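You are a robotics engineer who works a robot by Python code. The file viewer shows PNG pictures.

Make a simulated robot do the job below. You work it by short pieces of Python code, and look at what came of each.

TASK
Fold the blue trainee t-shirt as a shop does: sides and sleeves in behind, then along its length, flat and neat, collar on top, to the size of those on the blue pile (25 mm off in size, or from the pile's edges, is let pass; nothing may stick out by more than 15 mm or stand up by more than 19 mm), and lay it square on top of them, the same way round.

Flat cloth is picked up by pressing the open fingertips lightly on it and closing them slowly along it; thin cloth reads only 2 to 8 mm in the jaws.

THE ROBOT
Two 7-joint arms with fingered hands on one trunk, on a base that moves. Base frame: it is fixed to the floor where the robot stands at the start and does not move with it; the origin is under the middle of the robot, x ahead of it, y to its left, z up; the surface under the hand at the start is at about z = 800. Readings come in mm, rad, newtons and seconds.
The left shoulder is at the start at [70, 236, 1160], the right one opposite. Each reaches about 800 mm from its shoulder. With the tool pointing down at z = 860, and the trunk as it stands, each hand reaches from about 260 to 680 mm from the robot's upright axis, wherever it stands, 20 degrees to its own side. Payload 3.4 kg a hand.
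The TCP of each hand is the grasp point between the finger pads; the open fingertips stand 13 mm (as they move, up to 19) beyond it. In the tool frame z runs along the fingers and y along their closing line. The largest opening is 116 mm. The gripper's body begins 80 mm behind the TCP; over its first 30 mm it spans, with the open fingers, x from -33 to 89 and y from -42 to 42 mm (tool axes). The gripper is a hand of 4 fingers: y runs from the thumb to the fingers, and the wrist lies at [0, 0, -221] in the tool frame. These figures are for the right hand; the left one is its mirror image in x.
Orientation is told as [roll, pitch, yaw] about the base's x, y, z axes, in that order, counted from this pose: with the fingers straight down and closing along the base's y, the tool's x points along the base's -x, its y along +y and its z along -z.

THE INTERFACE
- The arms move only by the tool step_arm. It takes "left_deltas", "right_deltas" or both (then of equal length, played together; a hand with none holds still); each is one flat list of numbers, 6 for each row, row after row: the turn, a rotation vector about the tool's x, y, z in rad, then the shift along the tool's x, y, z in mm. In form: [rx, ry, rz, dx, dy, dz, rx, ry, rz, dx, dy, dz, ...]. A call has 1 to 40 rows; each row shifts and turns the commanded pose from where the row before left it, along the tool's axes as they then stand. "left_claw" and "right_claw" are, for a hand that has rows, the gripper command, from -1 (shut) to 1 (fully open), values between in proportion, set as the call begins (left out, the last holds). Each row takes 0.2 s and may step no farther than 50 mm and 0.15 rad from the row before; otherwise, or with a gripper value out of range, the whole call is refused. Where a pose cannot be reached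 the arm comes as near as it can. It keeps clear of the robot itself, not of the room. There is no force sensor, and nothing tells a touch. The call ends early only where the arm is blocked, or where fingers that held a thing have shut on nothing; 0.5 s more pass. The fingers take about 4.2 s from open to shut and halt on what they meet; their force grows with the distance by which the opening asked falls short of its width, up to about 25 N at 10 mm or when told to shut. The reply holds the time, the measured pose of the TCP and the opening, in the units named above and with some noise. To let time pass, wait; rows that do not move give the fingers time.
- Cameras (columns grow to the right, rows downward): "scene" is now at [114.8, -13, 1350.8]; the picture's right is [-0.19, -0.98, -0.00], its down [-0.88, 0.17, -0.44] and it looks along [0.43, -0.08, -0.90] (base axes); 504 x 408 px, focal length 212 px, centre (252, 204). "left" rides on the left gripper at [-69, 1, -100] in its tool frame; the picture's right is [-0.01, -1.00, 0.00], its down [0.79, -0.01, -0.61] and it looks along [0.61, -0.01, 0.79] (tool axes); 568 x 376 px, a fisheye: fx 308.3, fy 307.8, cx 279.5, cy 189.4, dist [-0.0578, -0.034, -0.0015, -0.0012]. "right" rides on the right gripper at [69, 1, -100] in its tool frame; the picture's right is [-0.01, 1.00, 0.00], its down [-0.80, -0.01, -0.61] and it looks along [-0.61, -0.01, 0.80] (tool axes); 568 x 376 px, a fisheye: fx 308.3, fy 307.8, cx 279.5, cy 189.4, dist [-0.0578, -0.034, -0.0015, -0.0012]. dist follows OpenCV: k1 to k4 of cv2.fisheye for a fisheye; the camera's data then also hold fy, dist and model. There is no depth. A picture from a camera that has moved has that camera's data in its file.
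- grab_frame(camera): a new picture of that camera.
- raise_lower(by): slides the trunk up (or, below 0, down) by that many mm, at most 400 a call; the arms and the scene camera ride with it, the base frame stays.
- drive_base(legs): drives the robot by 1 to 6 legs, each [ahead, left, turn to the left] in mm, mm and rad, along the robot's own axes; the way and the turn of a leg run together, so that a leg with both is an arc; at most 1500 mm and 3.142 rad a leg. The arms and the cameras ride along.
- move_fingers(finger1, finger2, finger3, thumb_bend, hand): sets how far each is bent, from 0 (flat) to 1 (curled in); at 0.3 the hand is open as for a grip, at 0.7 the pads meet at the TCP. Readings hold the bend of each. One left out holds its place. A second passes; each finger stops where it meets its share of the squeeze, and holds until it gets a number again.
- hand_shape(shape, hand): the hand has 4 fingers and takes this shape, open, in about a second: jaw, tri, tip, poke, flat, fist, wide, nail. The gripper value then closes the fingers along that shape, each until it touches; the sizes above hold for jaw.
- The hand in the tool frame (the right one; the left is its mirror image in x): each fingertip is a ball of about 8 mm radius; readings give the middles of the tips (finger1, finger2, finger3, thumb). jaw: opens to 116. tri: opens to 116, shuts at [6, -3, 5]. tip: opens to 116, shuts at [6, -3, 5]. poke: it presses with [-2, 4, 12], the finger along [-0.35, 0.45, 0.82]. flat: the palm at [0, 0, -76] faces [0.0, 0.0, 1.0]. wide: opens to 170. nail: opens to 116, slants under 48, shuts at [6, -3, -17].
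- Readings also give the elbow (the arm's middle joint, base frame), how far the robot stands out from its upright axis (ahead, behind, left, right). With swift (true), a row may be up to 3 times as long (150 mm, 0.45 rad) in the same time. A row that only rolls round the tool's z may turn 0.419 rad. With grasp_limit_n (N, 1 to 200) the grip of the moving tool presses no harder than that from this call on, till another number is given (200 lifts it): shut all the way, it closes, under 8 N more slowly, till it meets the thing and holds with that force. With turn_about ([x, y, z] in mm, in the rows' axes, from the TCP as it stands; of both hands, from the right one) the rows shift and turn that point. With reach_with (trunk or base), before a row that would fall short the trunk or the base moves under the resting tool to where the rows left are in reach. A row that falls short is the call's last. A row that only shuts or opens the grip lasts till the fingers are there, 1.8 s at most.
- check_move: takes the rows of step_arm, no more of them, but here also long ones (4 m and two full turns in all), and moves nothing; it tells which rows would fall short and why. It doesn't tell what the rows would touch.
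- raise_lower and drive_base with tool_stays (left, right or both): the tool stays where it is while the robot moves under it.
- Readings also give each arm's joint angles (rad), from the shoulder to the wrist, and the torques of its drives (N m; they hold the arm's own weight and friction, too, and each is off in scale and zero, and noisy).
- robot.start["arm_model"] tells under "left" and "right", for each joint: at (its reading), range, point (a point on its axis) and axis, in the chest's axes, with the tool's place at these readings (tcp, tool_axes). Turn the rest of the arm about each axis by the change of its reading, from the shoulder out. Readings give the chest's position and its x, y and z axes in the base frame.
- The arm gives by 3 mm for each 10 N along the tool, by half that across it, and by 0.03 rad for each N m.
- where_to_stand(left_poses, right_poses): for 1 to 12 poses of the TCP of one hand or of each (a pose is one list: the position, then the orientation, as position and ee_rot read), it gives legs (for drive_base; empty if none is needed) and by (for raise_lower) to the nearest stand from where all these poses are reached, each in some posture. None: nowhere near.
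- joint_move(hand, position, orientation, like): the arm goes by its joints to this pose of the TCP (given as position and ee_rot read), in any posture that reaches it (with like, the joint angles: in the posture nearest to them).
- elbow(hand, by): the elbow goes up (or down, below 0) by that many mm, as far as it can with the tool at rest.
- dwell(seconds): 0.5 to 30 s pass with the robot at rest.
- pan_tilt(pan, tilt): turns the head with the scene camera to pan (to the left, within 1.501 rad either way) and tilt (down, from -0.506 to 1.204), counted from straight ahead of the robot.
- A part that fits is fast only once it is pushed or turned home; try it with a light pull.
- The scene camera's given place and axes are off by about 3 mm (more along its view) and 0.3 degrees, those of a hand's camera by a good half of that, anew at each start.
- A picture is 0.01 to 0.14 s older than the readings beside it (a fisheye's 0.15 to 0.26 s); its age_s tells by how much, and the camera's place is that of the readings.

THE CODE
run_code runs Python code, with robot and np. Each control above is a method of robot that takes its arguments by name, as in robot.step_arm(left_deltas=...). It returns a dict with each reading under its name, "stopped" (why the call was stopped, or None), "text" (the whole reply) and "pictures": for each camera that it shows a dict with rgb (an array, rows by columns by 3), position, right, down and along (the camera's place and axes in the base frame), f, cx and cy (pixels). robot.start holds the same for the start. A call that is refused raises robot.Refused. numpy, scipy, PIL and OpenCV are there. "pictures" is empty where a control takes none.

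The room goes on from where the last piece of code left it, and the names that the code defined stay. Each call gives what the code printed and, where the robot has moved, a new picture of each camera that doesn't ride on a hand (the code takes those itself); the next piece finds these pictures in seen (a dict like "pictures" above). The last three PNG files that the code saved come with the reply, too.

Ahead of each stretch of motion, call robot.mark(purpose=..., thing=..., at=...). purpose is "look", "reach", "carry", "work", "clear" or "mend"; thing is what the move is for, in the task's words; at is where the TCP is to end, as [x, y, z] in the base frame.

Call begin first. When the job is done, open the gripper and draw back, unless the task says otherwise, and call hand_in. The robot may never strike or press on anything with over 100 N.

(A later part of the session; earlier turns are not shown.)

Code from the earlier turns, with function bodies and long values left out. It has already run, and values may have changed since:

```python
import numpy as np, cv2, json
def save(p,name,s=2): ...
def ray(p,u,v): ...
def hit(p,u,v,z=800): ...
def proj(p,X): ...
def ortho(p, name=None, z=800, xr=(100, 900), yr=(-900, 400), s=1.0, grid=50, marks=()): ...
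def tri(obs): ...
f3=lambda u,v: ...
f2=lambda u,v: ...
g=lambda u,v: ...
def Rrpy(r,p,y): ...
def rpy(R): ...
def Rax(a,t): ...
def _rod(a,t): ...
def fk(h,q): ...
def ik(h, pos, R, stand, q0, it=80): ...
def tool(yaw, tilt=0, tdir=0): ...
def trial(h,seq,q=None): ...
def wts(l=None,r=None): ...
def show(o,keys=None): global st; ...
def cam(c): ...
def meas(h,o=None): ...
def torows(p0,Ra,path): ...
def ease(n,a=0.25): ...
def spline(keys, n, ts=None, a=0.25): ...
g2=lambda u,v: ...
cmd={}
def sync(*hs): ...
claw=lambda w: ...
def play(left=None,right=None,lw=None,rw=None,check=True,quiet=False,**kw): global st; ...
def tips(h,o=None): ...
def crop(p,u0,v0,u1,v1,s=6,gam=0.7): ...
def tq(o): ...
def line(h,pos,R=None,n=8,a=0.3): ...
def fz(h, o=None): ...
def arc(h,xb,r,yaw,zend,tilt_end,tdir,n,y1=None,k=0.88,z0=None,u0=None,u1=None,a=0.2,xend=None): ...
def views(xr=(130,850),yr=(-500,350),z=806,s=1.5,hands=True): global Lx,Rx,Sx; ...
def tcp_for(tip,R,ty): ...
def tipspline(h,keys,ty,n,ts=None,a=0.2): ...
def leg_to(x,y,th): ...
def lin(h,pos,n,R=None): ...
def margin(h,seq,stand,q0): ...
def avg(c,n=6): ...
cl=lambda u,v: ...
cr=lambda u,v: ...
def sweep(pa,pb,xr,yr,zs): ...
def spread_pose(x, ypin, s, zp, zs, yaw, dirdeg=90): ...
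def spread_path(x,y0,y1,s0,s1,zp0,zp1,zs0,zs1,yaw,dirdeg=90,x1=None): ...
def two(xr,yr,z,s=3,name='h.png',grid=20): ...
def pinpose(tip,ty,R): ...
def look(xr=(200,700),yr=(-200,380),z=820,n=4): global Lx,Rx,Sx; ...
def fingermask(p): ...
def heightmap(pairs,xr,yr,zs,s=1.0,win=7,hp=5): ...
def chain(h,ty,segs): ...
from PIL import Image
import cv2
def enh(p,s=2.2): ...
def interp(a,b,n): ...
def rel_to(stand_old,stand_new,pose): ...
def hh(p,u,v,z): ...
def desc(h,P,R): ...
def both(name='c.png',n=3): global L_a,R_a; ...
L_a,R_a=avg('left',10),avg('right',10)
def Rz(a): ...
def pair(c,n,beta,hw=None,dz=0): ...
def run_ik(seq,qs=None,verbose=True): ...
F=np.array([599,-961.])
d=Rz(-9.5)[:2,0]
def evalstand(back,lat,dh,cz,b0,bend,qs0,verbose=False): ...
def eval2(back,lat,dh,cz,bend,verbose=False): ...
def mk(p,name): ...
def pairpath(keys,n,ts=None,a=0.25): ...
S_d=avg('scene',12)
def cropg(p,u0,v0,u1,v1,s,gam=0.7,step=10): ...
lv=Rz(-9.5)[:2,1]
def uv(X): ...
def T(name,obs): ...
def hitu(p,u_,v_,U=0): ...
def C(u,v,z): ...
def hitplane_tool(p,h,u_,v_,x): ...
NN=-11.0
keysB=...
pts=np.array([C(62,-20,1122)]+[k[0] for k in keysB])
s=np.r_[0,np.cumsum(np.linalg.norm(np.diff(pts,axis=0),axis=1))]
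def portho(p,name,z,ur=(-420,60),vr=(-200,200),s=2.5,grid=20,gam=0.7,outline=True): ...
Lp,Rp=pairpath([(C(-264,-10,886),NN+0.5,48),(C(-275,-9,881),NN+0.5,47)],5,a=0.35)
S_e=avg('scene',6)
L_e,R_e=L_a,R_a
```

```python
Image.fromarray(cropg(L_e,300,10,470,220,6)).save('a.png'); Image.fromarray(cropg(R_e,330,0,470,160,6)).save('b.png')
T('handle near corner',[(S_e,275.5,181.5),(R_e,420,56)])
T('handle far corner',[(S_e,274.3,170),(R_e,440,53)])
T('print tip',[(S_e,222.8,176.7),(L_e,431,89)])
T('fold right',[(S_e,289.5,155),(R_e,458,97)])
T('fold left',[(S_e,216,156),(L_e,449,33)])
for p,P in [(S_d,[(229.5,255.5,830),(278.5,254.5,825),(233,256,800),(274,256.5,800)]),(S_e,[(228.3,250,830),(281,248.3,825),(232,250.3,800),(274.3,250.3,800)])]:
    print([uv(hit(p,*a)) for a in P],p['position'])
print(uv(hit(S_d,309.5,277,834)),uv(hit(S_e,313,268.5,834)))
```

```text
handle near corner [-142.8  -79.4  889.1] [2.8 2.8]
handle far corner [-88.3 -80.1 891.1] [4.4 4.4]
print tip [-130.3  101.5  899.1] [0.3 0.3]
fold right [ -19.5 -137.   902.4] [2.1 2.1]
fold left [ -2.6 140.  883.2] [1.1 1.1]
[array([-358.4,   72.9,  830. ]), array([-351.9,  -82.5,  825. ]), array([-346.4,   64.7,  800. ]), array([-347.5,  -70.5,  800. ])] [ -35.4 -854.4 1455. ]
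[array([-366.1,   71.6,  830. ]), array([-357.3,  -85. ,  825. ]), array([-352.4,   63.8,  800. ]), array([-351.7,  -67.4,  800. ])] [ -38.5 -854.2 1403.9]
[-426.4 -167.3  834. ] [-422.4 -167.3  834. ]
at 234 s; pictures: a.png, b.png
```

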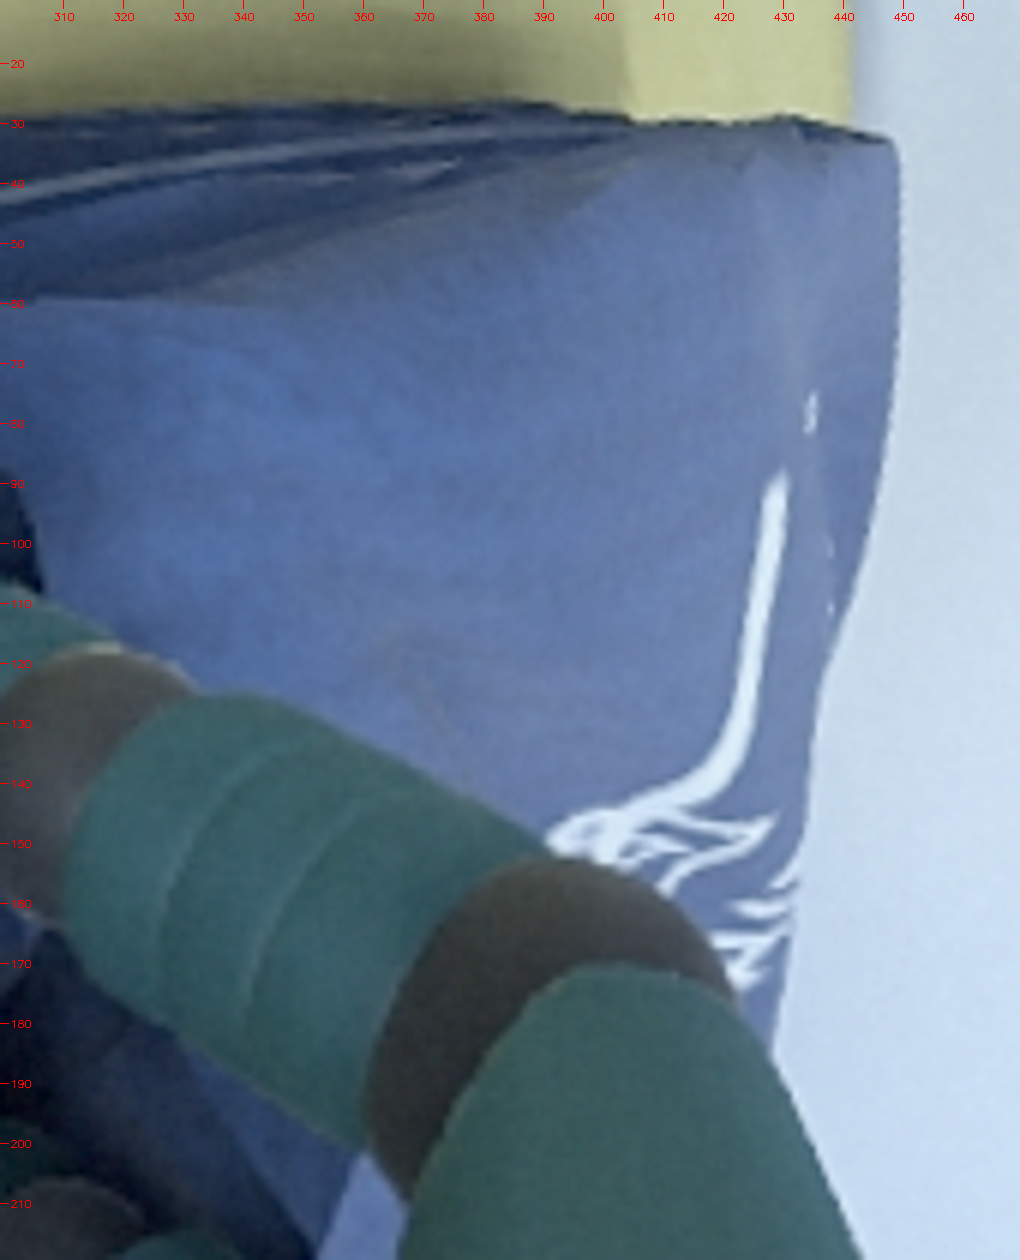

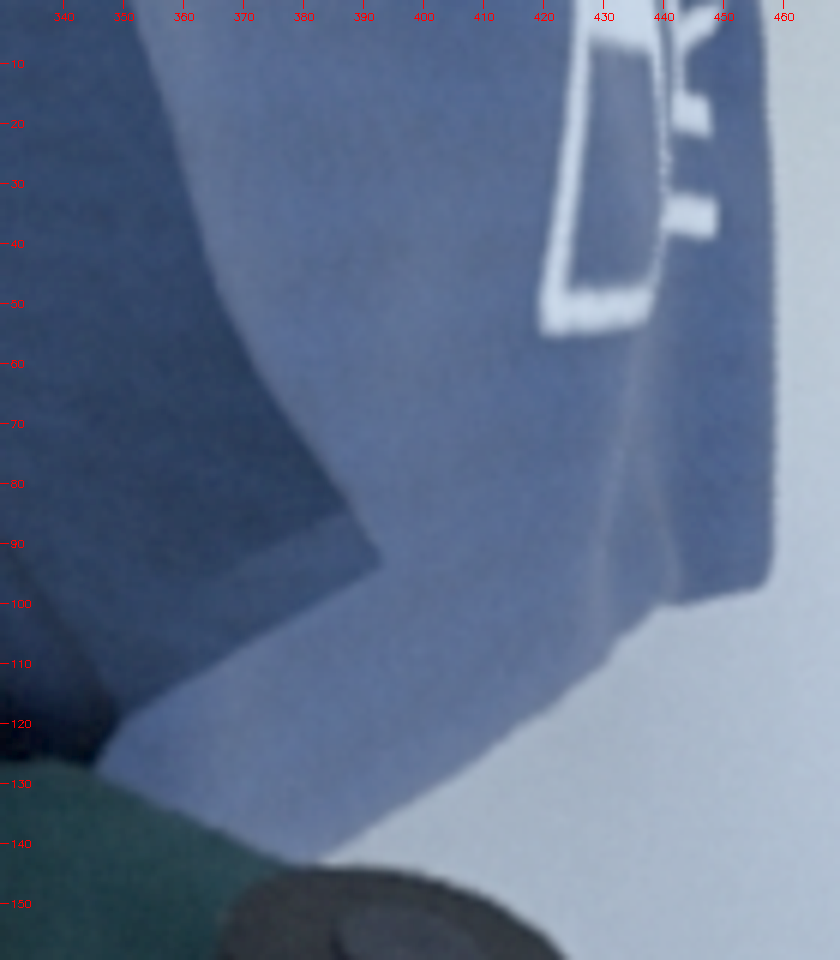

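```python
robot.mark(purpose='clear',thing='folded blue t-shirt',at=list(map(float,C(-360,-9,925))))
N2=NN+0.5
steps=[(-275,881,47),(-276,882,47),(-278,884,47),(-281,886,47),(-284,888,47),(-288,890,47),(-294,891,46),(-304,892,45),(-318,893,43),(-333,896,40),(-346,903,37),(-355,914,34),(-360,925,32)]
PP=[pair(C(u,-9,z),N2,be) for u,z,be in steps]
o=play([p[0] for p in PP],[p[1] for p in PP],34,34)
S_e=avg('scene',6); Image.fromarray(cropg(S_e,175,130,335,275,7)).save('s.png'); both('a.png',4); L_e,R_e=L_a,R_a
portho(S_e,'o.png',880);
```

```text
t 238.0 stopped None base [-166.6, -830.7, -0.164] chest [-162.7, -834.2, 1198.7]
  left [261.7, -809.2, 923.4] [-0.562, -0.017, 1.367] w 33.4 q [1.76, 0.62, -2.07, 2.33, -2.31, 1.31, 1.84] el [195.0, -511.0, 1229.0]
  right [223.3, -1012.6, 924.5] [0.555, 0.018, -1.775] w 32.7 q [1.4, 0.81, -1.75, 2.38, 0.71, -1.5, 1.71] el [41.0, -1286.0, 1158.0]
at 238 s; pictures: scene, s.png, a.png, o.png
```

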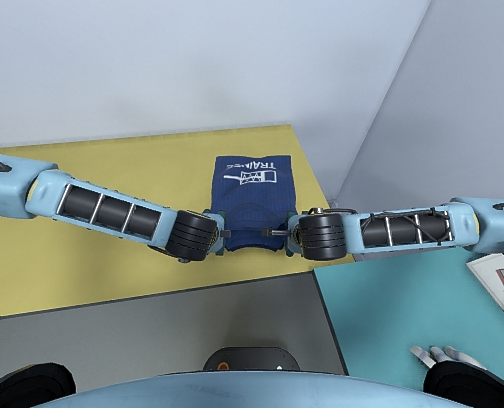

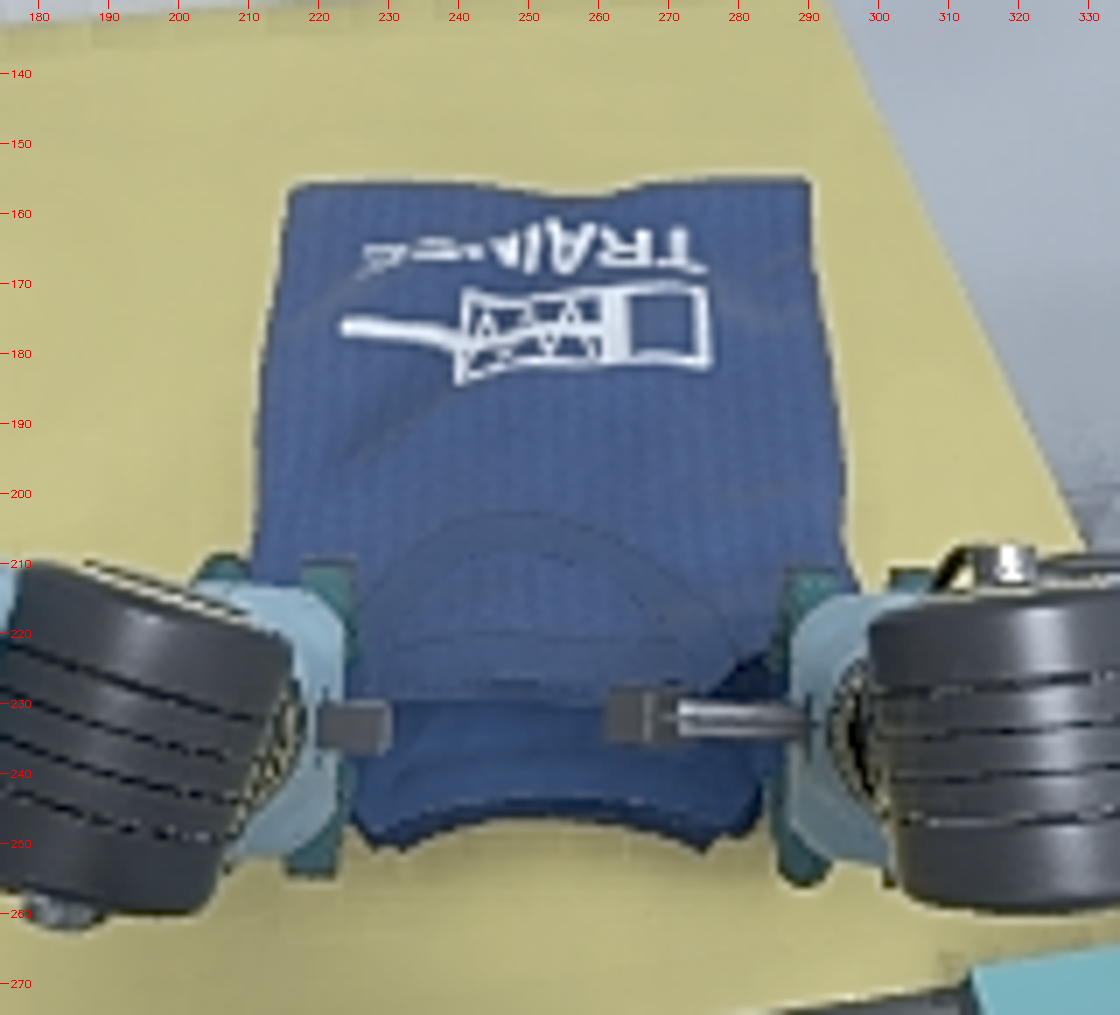

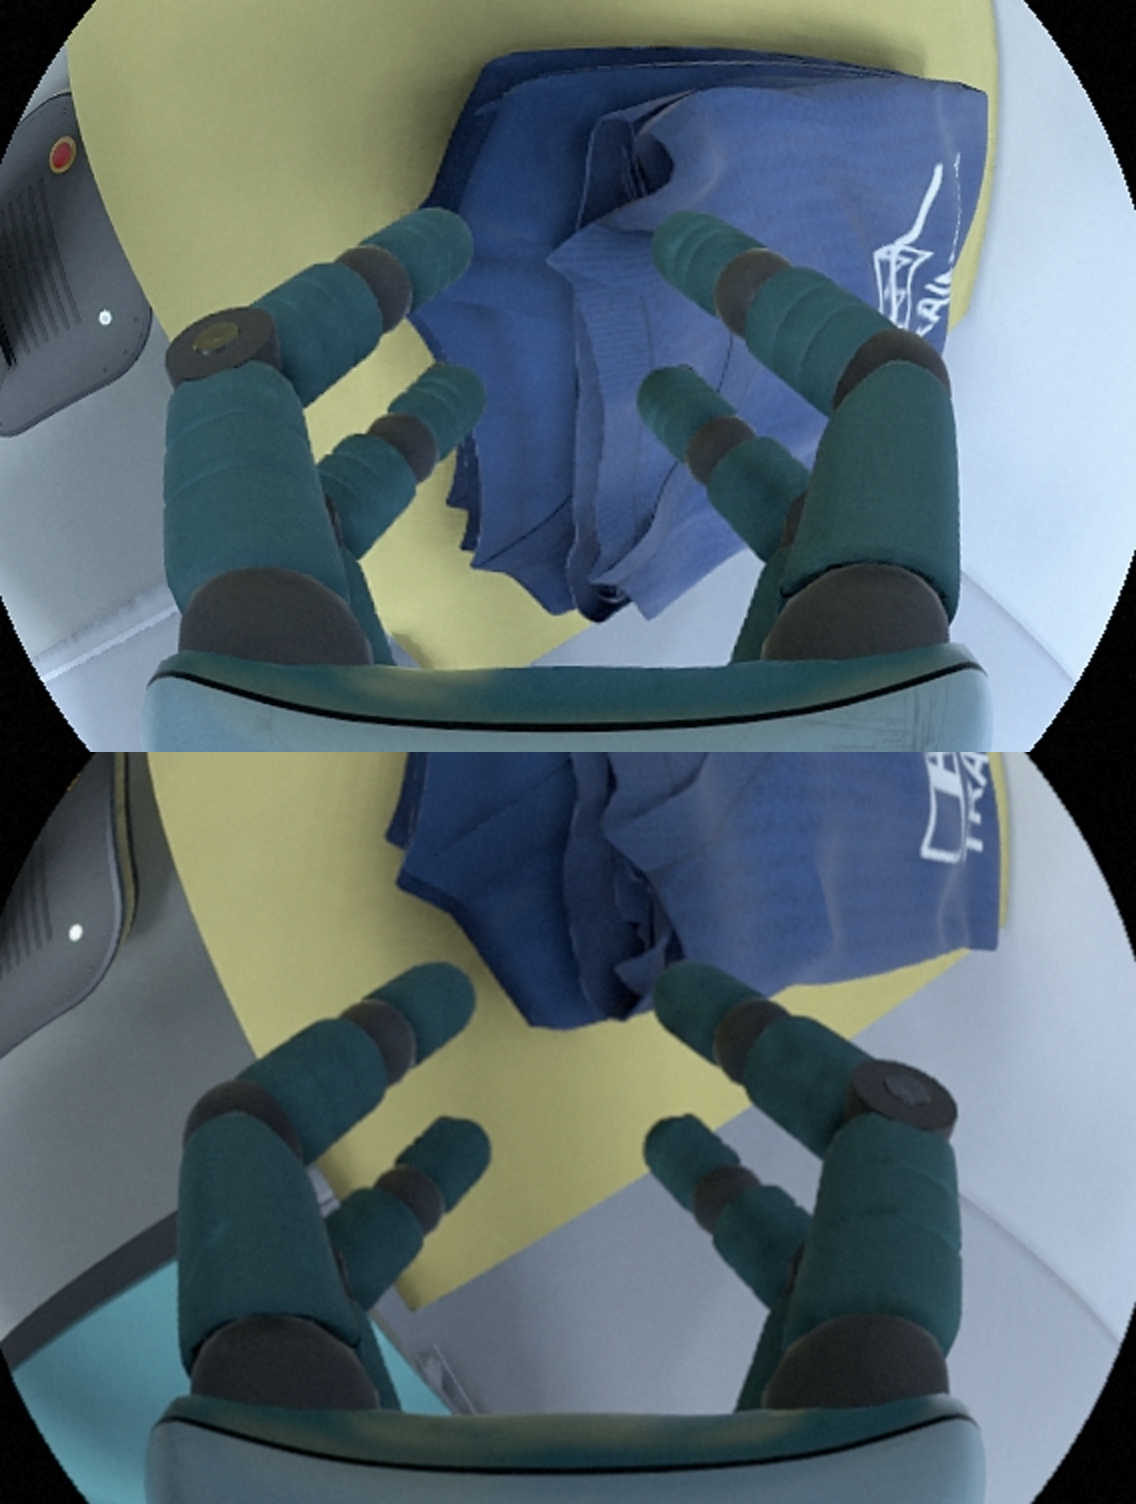

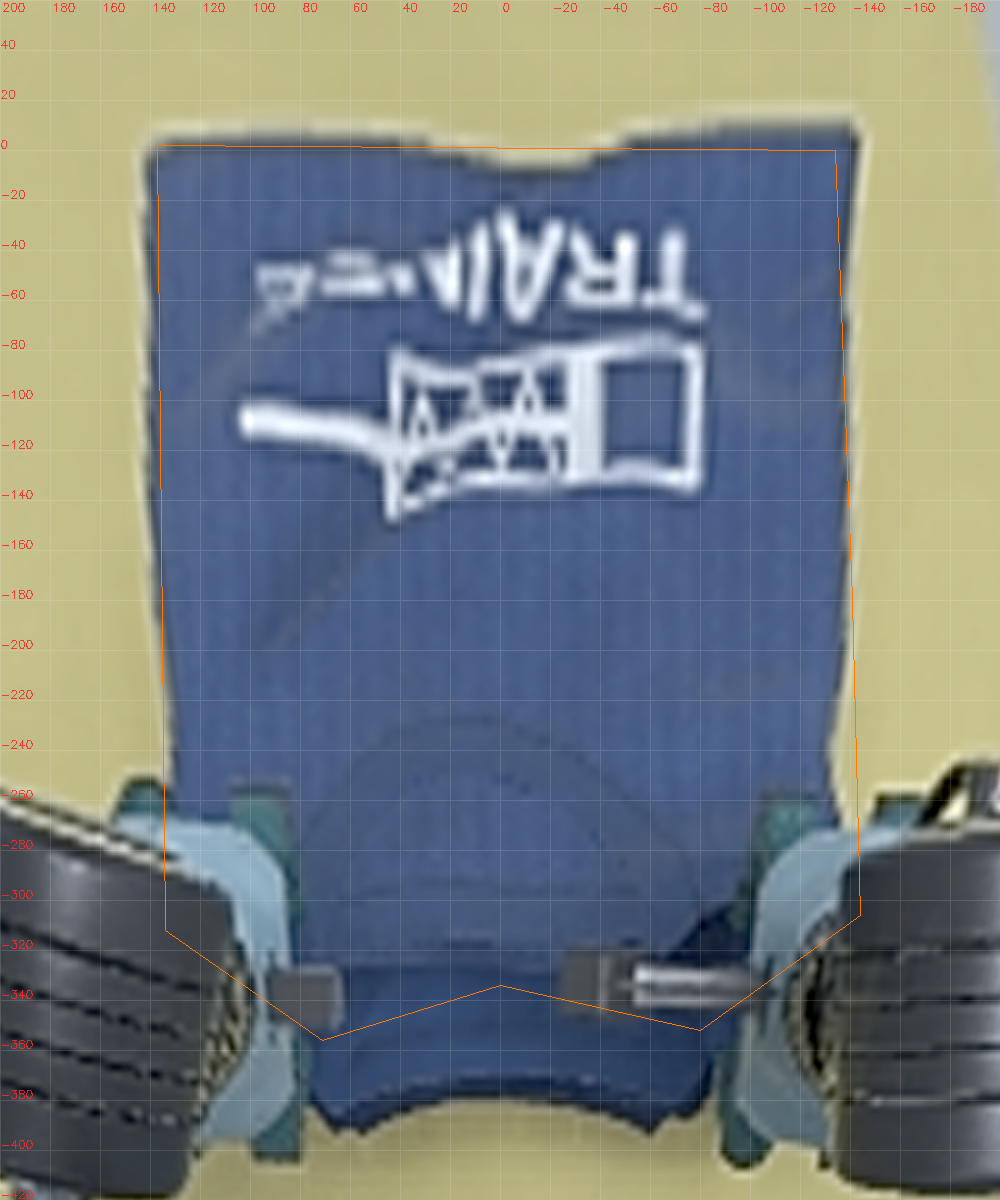

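```python
L_e,R_e,S_e=avg('left',10),avg('right',10),avg('scene',10)
Image.fromarray(cropg(L_e,195,10,400,325,5,0.65)).save('a.png'); Image.fromarray(cropg(R_e,185,0,400,150,6,0.6)).save('b.png')
Image.fromarray(cropg(L_e,340,10,505,200,6,0.7)).save('d.png')
```

```text
at 238 s; pictures: a.png, b.png, d.png
```

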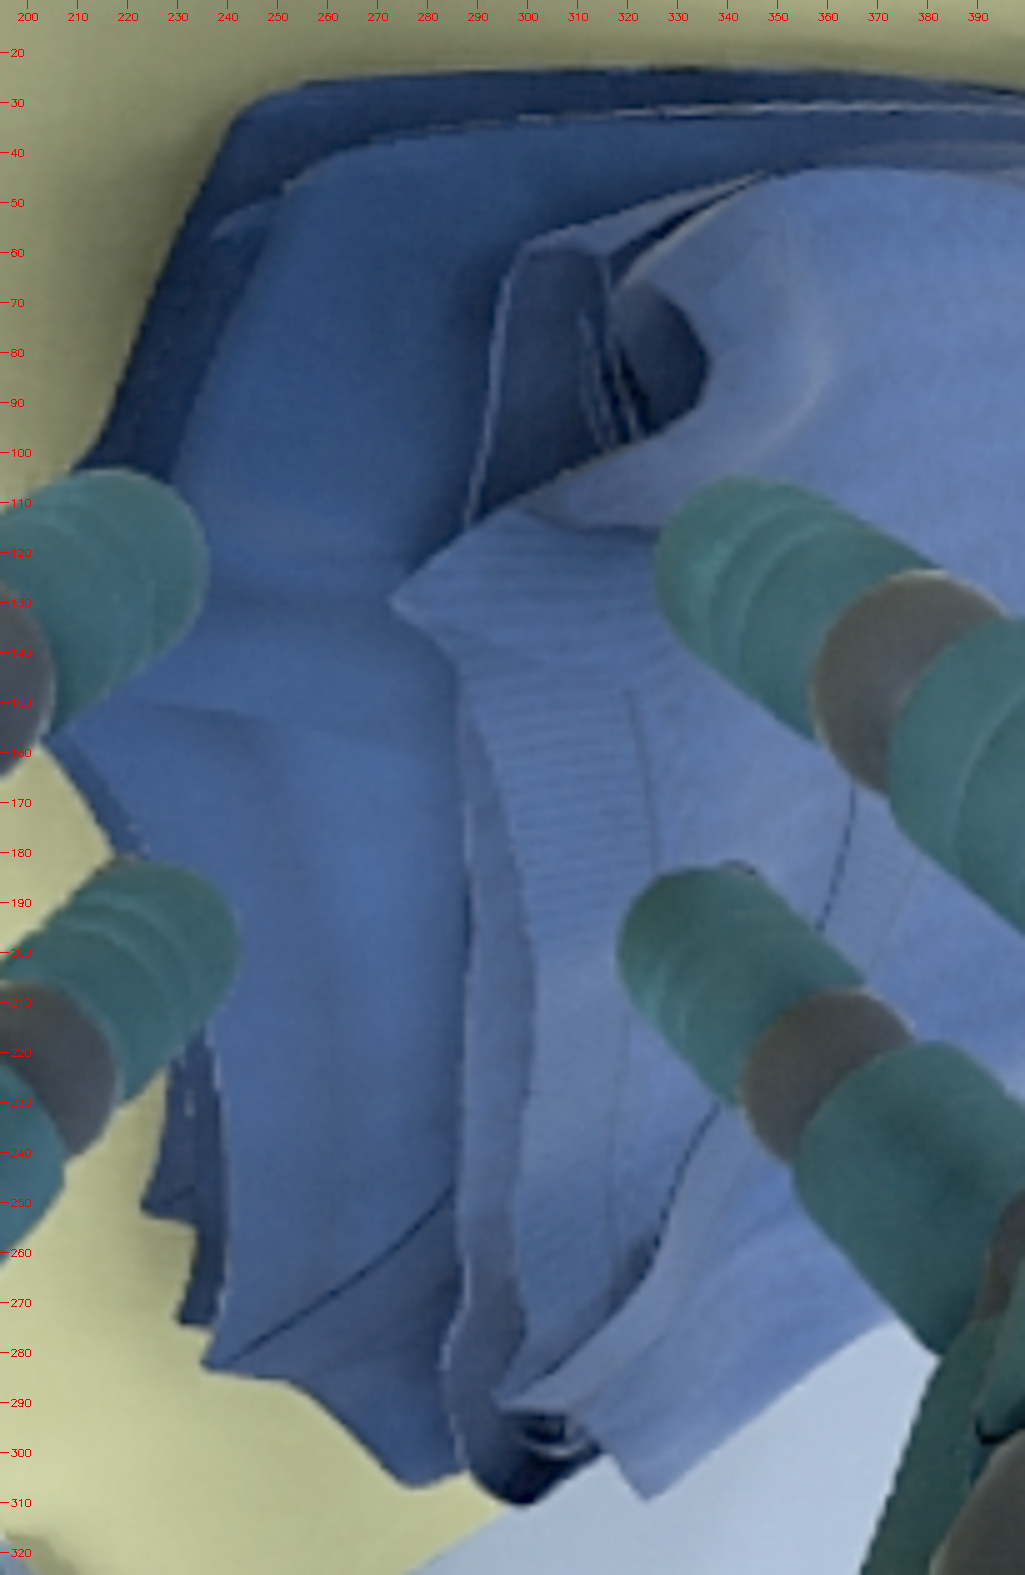

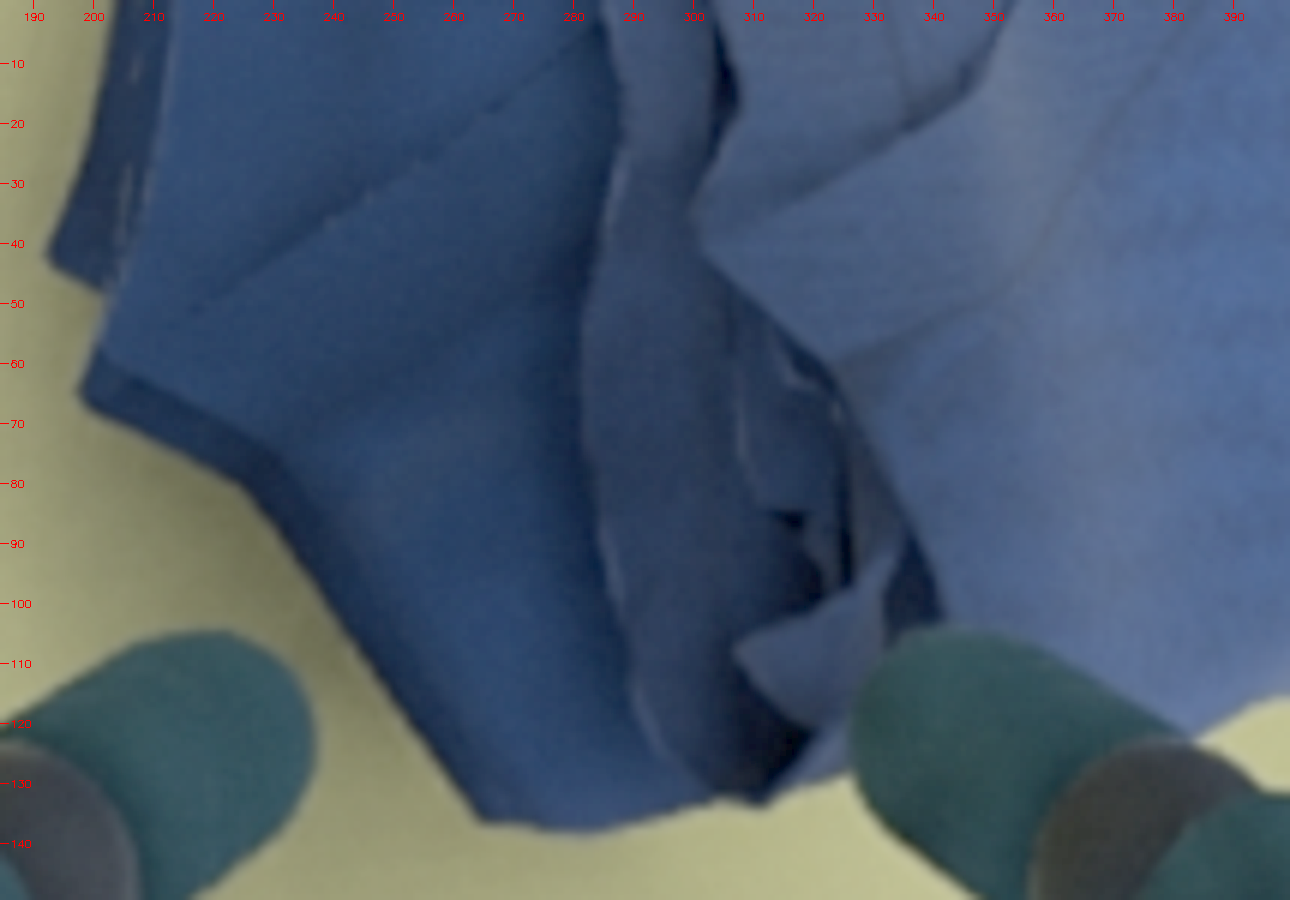

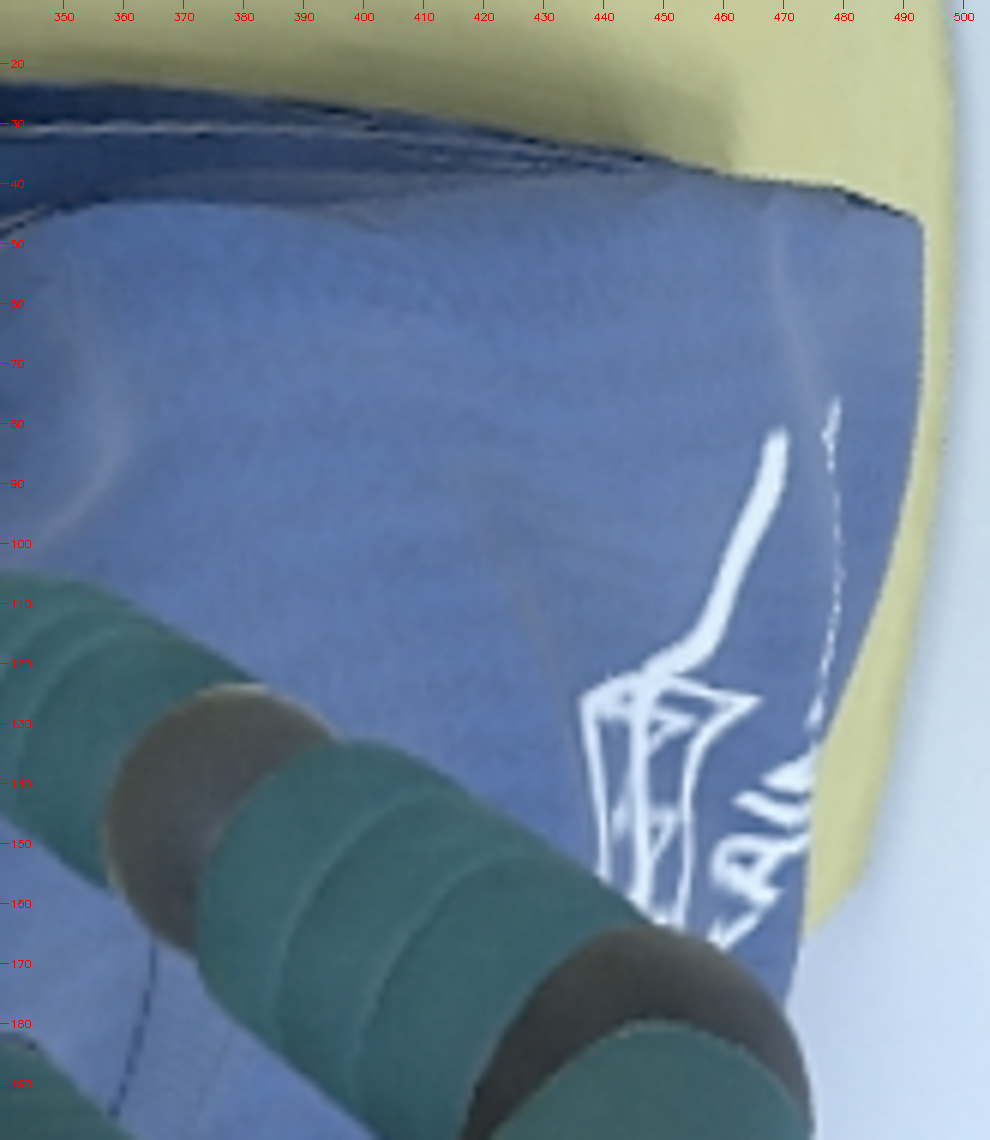

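```python
T('my tip R',[(L_e,293,289),(R_e,299,37)])
T('pile top tip R',[(L_e,235,282),(R_e,202,58)])
T('pile 2nd tip R',[(L_e,230,274),(R_e,198,66)])
T('pile 3rd tip R',[(L_e,222.5,251),(R_e,192,42)])
T('pile shoulder R',[(L_e,277,307),(R_e,272,138)])
T('hem corner R',[(L_e,299,310),(R_e,311,134)])
T('hem edge',[(L_e,283.5,280),(R_e,281.5,60)])
T('neck junction',[(L_e,318,270),(R_e,346,15)])
T('front neck seam mid',[(L_e,365,175),(S_e,246,202.7)])
T('print tip',[(S_e,223.3,176.3),(L_e,469,82)])
T('print box near-left',[(S_e,240,184),(L_e,437,126)])
T('print box far-left',[(S_e,241,171.3),(L_e,465.5,126)])
T('handle near corner',[(S_e,275.5,182),(R_e,461,52)])
T('handle far corner',[(S_e,275,171),(R_e,478,55)])
T('fold right',[(S_e,290,155),(R_e,498,98)])
T('fold left',[(S_e,216,156),(L_e,493,46)])
for z in [870,880,890]:
    print(z,'tip L',uv(hit(L_e,272.5,129,z)),'hem corner L',uv(hit(L_e,299,59,z)),'shoulder L',uv(hit(L_e,318,68,z)),'tunnel top',uv(hit(L_e,336,82,z)),'hem mid',uv(hit(L_e,288,200,z)))
print('pile tip L',uv(hit(L_e,203,157,830)),'pile shoulder L',uv(hit(L_e,258,42,845)),uv(hit(L_e,245,30,805)))
for z in [830,845,855]: print(z,[uv(hit(L_e,u,v,z)) for u,v in [(300,33),(350,31),(400,31.5),(440,36)]])
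```

```text
my tip R [-323.3  -67.6  883.3] [0.5 0.5]
pile top tip R [-361.4  -78.1  840.6] [0.4 0.4]
pile 2nd tip R [-359.5  -86.5  823. ] [0.5 0.5]
pile 3rd tip R [-355.9  -72.1  803. ] [0.5 0.5]
pile shoulder R [-326.5 -137.9  855. ] [0.2 0.2]
hem corner R [-310.2 -131.6  875.1] [0.3 0.3]
hem edge [-318.8  -85.4  858.9] [0. 0.]
neck junction [-296.8  -55.7  886.8] [2.5 2.5]
front neck seam mid [-235.6   18.8  877. ] [9. 9.]
print tip [-130.6   99.1  900.9] [0.8 0.8]
print box near-left [-145.4   43.5  879.6] [0.3 0.3]
print box far-left [-99.2  40.9 894.6] [0.8 0.8]
handle near corner [-147.   -78.7  891.6] [2.5 2.5]
handle far corner [-90.5 -81.6 888.9] [3.3 3.3]
fold right [ -18.3 -139.   901.8] [2. 2.]
fold left [ -4.4 139.1 884.3] [1.6 1.6]
870 tip L [-328.5   82.6  870. ] hem corner L [-309.2  122.2  870. ] shoulder L [-295.4  114.7  870. ] tunnel top [-280.5  103.2  870. ] hem mid [-319.    24.4  870. ]
880 tip L [-334.2   88.3  880. ] hem corner L [-316.3  125.1  880. ] shoulder L [-303.5  118.1  880. ] tunnel top [-289.6  107.4  880. ] hem mid [-325.4   34.3  880. ]
890 tip L [-340.   94.  890.] hem corner L [-323.4  128.   890. ] shoulder L [-311.6  121.6  890. ] tunnel top [-298.8  111.7  890. ] hem mid [-331.8   44.2  890. ]
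pile tip L [-362.    55.7  830. ] pile shoulder L [-321.2  130.9  845. ] [-310.1  134.3  805. ]
830 [array([-279.4,  130.9,  830. ]), array([-229.5,  130.2,  830. ]), array([-159.6,  130.3,  830. ]), array([-72.8, 128.8, 830. ])]
845 [array([-290.2,  133.5,  845. ]), array([-244.5,  132.9,  845. ]), array([-180.3,  133. ,  845. ]), array([-100.8,  131.6,  845. ])]
855 [array([-297.4,  135.3,  855. ]), array([-254.4,  134.7,  855. ]), array([-194.2,  134.8,  855. ]), array([-119.5,  133.5,  855. ])]
at 238 s; pictures: none, as the robot has not moved
```

```python
N0=-9.5
def HP(h,u,v,z,be,dn=0,roll=0):
    n=N0+dn
    R=tool(n+(90 if h=='left' else -90),abs(be),n if be>=0 else n+180)
    if roll: 
        a=np.radians(roll); ax=Rz(n)[:,0]
        from scipy.spatial.transform import Rotation as Ro
        R=Ro.from_rotvec(a*ax).as_matrix()@R
    return np.array(C(u,v,z)),R
robot.mark(purpose='reach',thing='collar of the blue t-shirt',at=list(map(float,C(-311,107,891))))
o=play(line('left',*HP('left',-340,106,892,45),n=6),line('right',*HP('right',-331,-89,892,45),n=6))
L_f,R_f,S_f=avg('left',6),avg('right',6),avg('scene',4)
Image.fromarray(cropg(L_f,170,20,400,325,4,0.65)).save('a.png'); Image.fromarray(cropg(R_f,170,0,400,240,5,0.6)).save('b.png')
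for h in ['left','right']: print(h,uv(meas(h)[0]),[uv(t) for t in tips(h)])
```

```text
t 239.7 stopped None base [-166.6, -830.7, -0.164] chest [-162.5, -833.9, 1199.0]
  left [282.2, -800.6, 890.3] [-0.782, -0.004, 1.409] w 33.4 q [1.62, 0.59, -2.2, 2.3, -2.74, 1.39, 2.05] el [200.0, -519.0, 1194.0]
  right [257.3, -993.6, 891.3] [0.78, 0.002, -1.737] w 32.9 q [1.31, 0.67, -1.9, 2.26, 0.32, -1.49, 1.82] el [62.0, -1259.0, 1132.0]
left [-338.9  105.9  890.3] [array([-353.2,  124.7,  869.1]), array([-353.8,   87.2,  868.4]), array([-317.4,   86.4,  904.5]), array([-317.7,  124.5,  903.9])]
right [-331.6  -88.5  891.3] [array([-311.3,  -69.3,  904.4]), array([-310.1, -107.7,  905.4]), array([-346. , -107.4,  870.6]), array([-346.4,  -69.5,  870.1])]
at 240 s; pictures: scene, a.png, b.png
```

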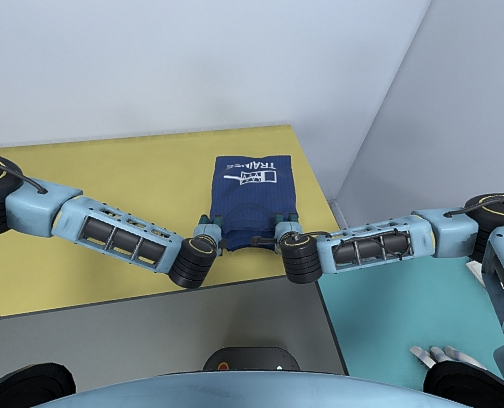

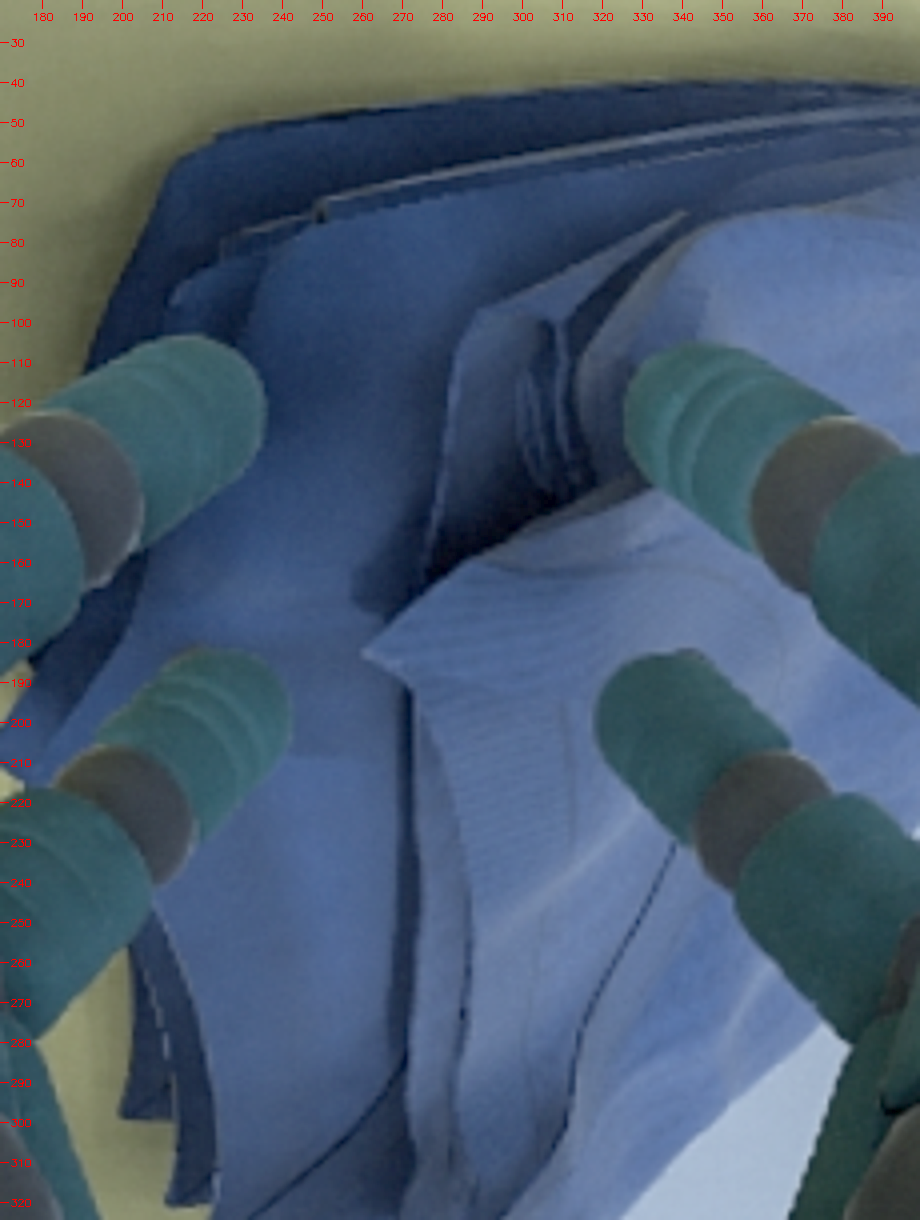

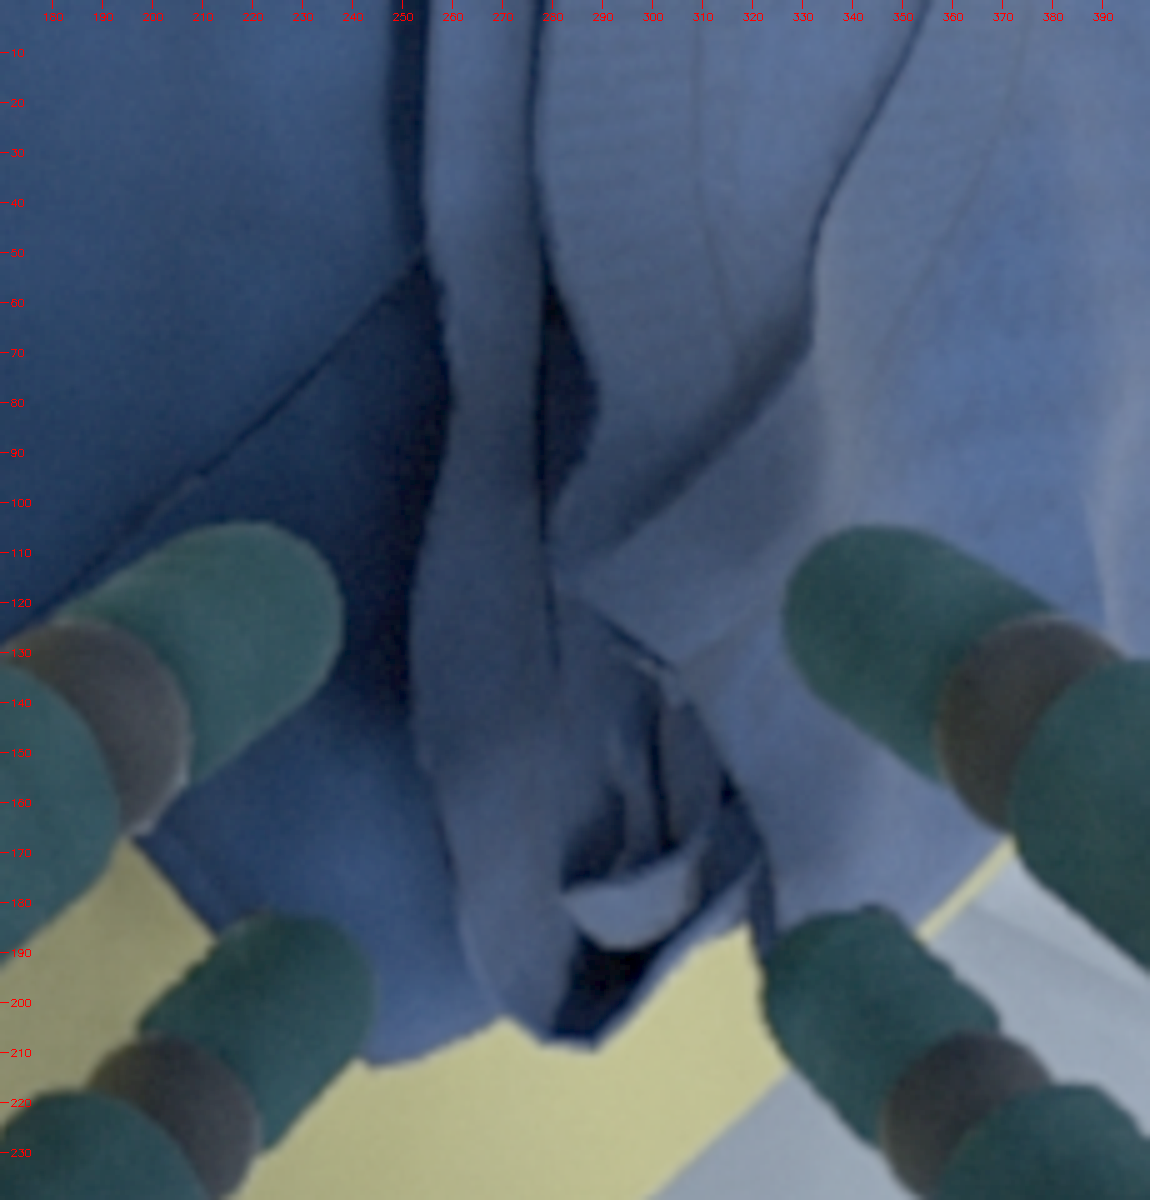

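```python
T('tip L',[(L_e,272.5,129),(L_f,260,183)])
T('L seam/shoulder',[(L_e,299,111.5),(L_f,286,159.5)])
T('hem corner L',[(L_e,299,59),(L_f,288,98)])
T('tip R',[(L_e,293,289),(R_e,299,37),(R_f,280,113)])
T('neck junction',[(R_e,346,15),(R_f,331,70)])
T('R seam/shoulder',[(R_e,323,59),(R_f,305,134)])
T('R pointed corner',[(R_e,307,108),(R_f,282,178)])
T('hem corner R',[(R_e,311,134),(R_f,287,209)])
T('R hem bump',[(R_e,288.5,20),(R_f,260,78)])
T('R hem bump2',[(R_e,281.5,62),(R_f,252,128)])
T('R inner edge',[(R_e,316,63),(R_f,294,131)])
for z in [858,864,870]: print(z,uv(hit(L_f,272,195,z)),uv(hit(L_e,288,150,z)),uv(hit(L_f,277,155,z)))
```

```text
tip L [-323.9   78.1  862.1] [0. 0.]
L seam/shoulder [-304.5   84.8  862.5] [0.3 0.3]
hem corner L [-302.4  119.6  860.6] [0.1 0.1]
tip R [-323.3  -67.4  883.3] [0.5 0.6 0.3]
neck junction [-286.4  -56.4  880. ] [0.4 0.4]
R seam/shoulder [-307.8  -81.9  883.6] [0.2 0.2]
R pointed corner [-303.2 -119.4  862.9] [0.7 0.7]
hem corner R [-307.4 -133.8  871.9] [0.1 0.1]
R hem bump [-310.7  -60.6  856.8] [0.5 0.5]
R hem bump2 [-313.3  -88.5  851.4] [0.9 0.9]
R inner edge [-301.9  -87.4  870.8] [0.4 0.4]
858 [-311.4   60.9  858. ] [-310.3   56.3  858. ] [-307.4   86.7  858. ]
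864 [-317.    67.4  864. ] [-314.2   60.5  864. ] [-313.3   91.7  864. ]
870 [-322.7   73.8  870. ] [-318.1   64.7  870. ] [-319.2   96.7  870. ]
at 240 s; pictures: none, as the robot has not moved
```

```python
robot.mark(purpose='reach',thing='collar and shoulder of the blue t-shirt',at=list(map(float,C(-305,-87,891))))
Lp=spline([cmd['left'],HP('left',-325,102,912,34),HP('left',-270,93,918,12),HP('left',-242,90,905,0)],9,ts=[0,.3,.7,1])
Rp=line('right',*HP('right',-304,-87.5,892,45),n=9)
o=play(Lp,Rp)
o=robot.move_fingers(hand='right',finger1=0.8,thumb_bend=0.8); st=o; show(o); print(o['right_bend'],o['right_fingertips'])
L_g,R_g=avg('left',5),avg('right',5)
Image.fromarray(cropg(L_g,60,0,520,340,2,0.7)).save('a.png'); Image.fromarray(cropg(R_g,170,0,400,260,4,0.6)).save('b.png')
for h in ['left','right']: print(h,uv(meas(h)[0]),[uv(t) for t in tips(h)])
```

```text
t 241.9 stopped None base [-166.7, -830.7, -0.164] chest [-162.0, -834.3, 1199.2]
  left [376.0, -832.9, 903.2] [0.002, -0.003, 1.407] w 33.6 q [1.62, 0.36, -1.88, 1.32, -1.45, 1.3, 0.94] el [215.0, -585.0, 1205.0]
  right [283.6, -997.0, 891.8] [0.78, 0.002, -1.737] w 32.9 q [1.32, 0.66, -1.87, 2.18, 0.35, -1.43, 1.77] el [64.0, -1257.0, 1134.0]
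t 242.9 stopped None base [-166.6, -830.7, -0.164] chest [-162.0, -834.3, 1199.2]
  left [376.2, -833.0, 903.2] [0.0, -0.005, 1.407] w 33.6 q [1.62, 0.36, -1.88, 1.32, -1.45, 1.3, 0.94] el [215.0, -585.0, 1205.0]
  right [283.7, -997.0, 891.6] [0.78, 0.002, -1.737] w 0.7 q [1.32, 0.66, -1.87, 2.18, 0.35, -1.43, 1.77] el [64.0, -1257.0, 1134.0]
[0.68, 0.58, 0.58, 0.75] [[19.1, 12.6, 2.5], [-19.1, 25.2, 5.1], [-18.9, -24.8, 4.6], [18.6, -2.6, 2.0]]
left [-240.9   89.5  903.2] [array([-266. ,  108.2,  898.2]), array([-266.8,   70.7,  898.2]), array([-215.5,   70. ,  898.1]), array([-216.2,  108.1,  897.9])]
right [-305.   -87.5  891.6] [array([-294.3,  -68.5,  898.7]), array([-283.5, -106.7,  905.7]), array([-319.4, -106.4,  870.9]), array([-305.5,  -68.9,  888.4])]
at 243 s; pictures: scene, a.png, b.png
```

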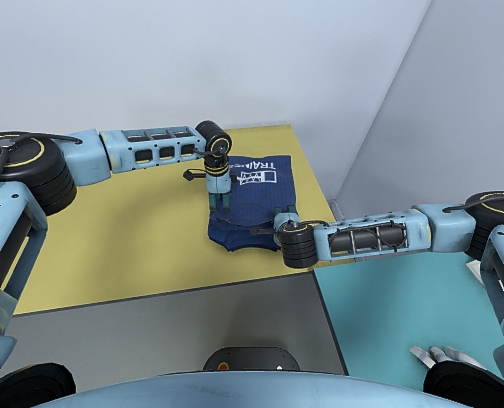

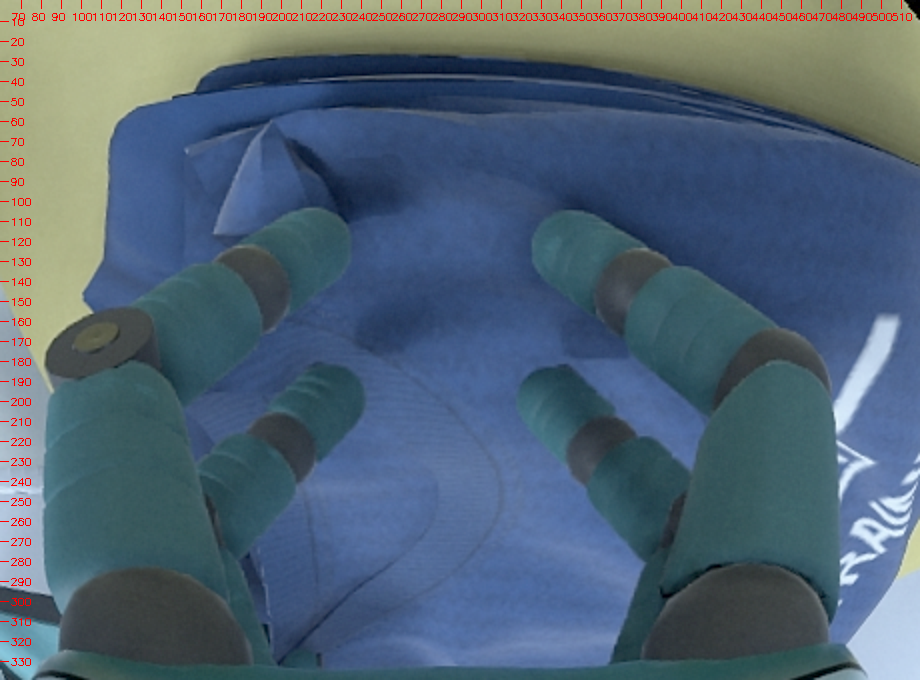

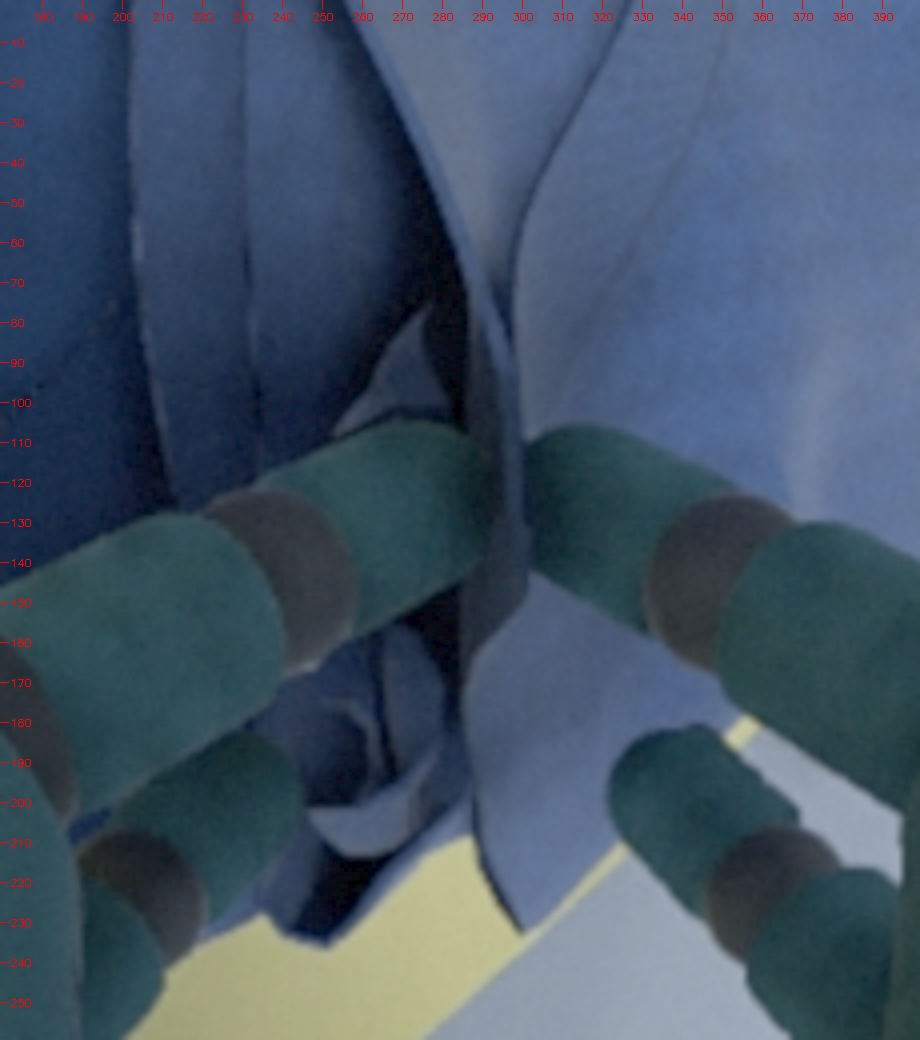

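```python
robot.mark(purpose='work',thing='top half of the blue t-shirt',at=list(map(float,C(-262,91,876))))
Lp=line('left',*HP('left',-243,90,876,0),n=4); Rp=[cmd['right']]*4
c0=dict(cmd); cmd['left']=Lp[-1]
Lp+=line('left',*HP('left',-262,91,876,0),n=4); Rp+=line('right',*HP('right',-323,-89,891,45),n=4)
cmd.update(c0)
o=play(Lp,Rp)
L_g,R_g,S_g=avg('left',5),avg('right',5),avg('scene',5)
Image.fromarray(cropg(L_g,60,0,540,340,2,0.7,20)).save('a.png'); Image.fromarray(cropg(R_g,120,0,520,260,3,0.6,20)).save('b.png')
Image.fromarray(cropg(S_g,175,130,335,275,7)).save('s.png')
for h in ['left','right']: print(h,uv(meas(h)[0]),[uv(t) for t in tips(h)])
```

```text
t 245.3 stopped None base [-166.6, -830.7, -0.164] chest [-162.3, -834.8, 1198.4]
  left [359.7, -829.3, 880.0] [-0.007, -0.007, 1.407] w 34.5 q [1.62, 0.38, -1.94, 1.41, -1.48, 1.23, 1.0] el [214.0, -577.0, 1200.0]
  right [265.0, -995.7, 890.4] [0.78, 0.004, -1.737] w 0.7 q [1.33, 0.66, -1.9, 2.24, 0.33, -1.47, 1.81] el [63.0, -1259.0, 1134.0]
left [-257.8   90.4  880. ] [array([-281. ,  109.7,  874.4]), array([-281.9,   71.2,  876.2]), array([-232.6,   71.3,  875.6]), array([-231.8,  109.3,  876. ])]
right [-323.7  -89.4  890.4] [array([-313. ,  -70.3,  897.6]), array([-302.2, -108.5,  904.4]), array([-338.1, -108.2,  869.6]), array([-324.1,  -70.7,  887.2])]
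at 255 s; pictures: scene, a.png, b.png, s.png
```

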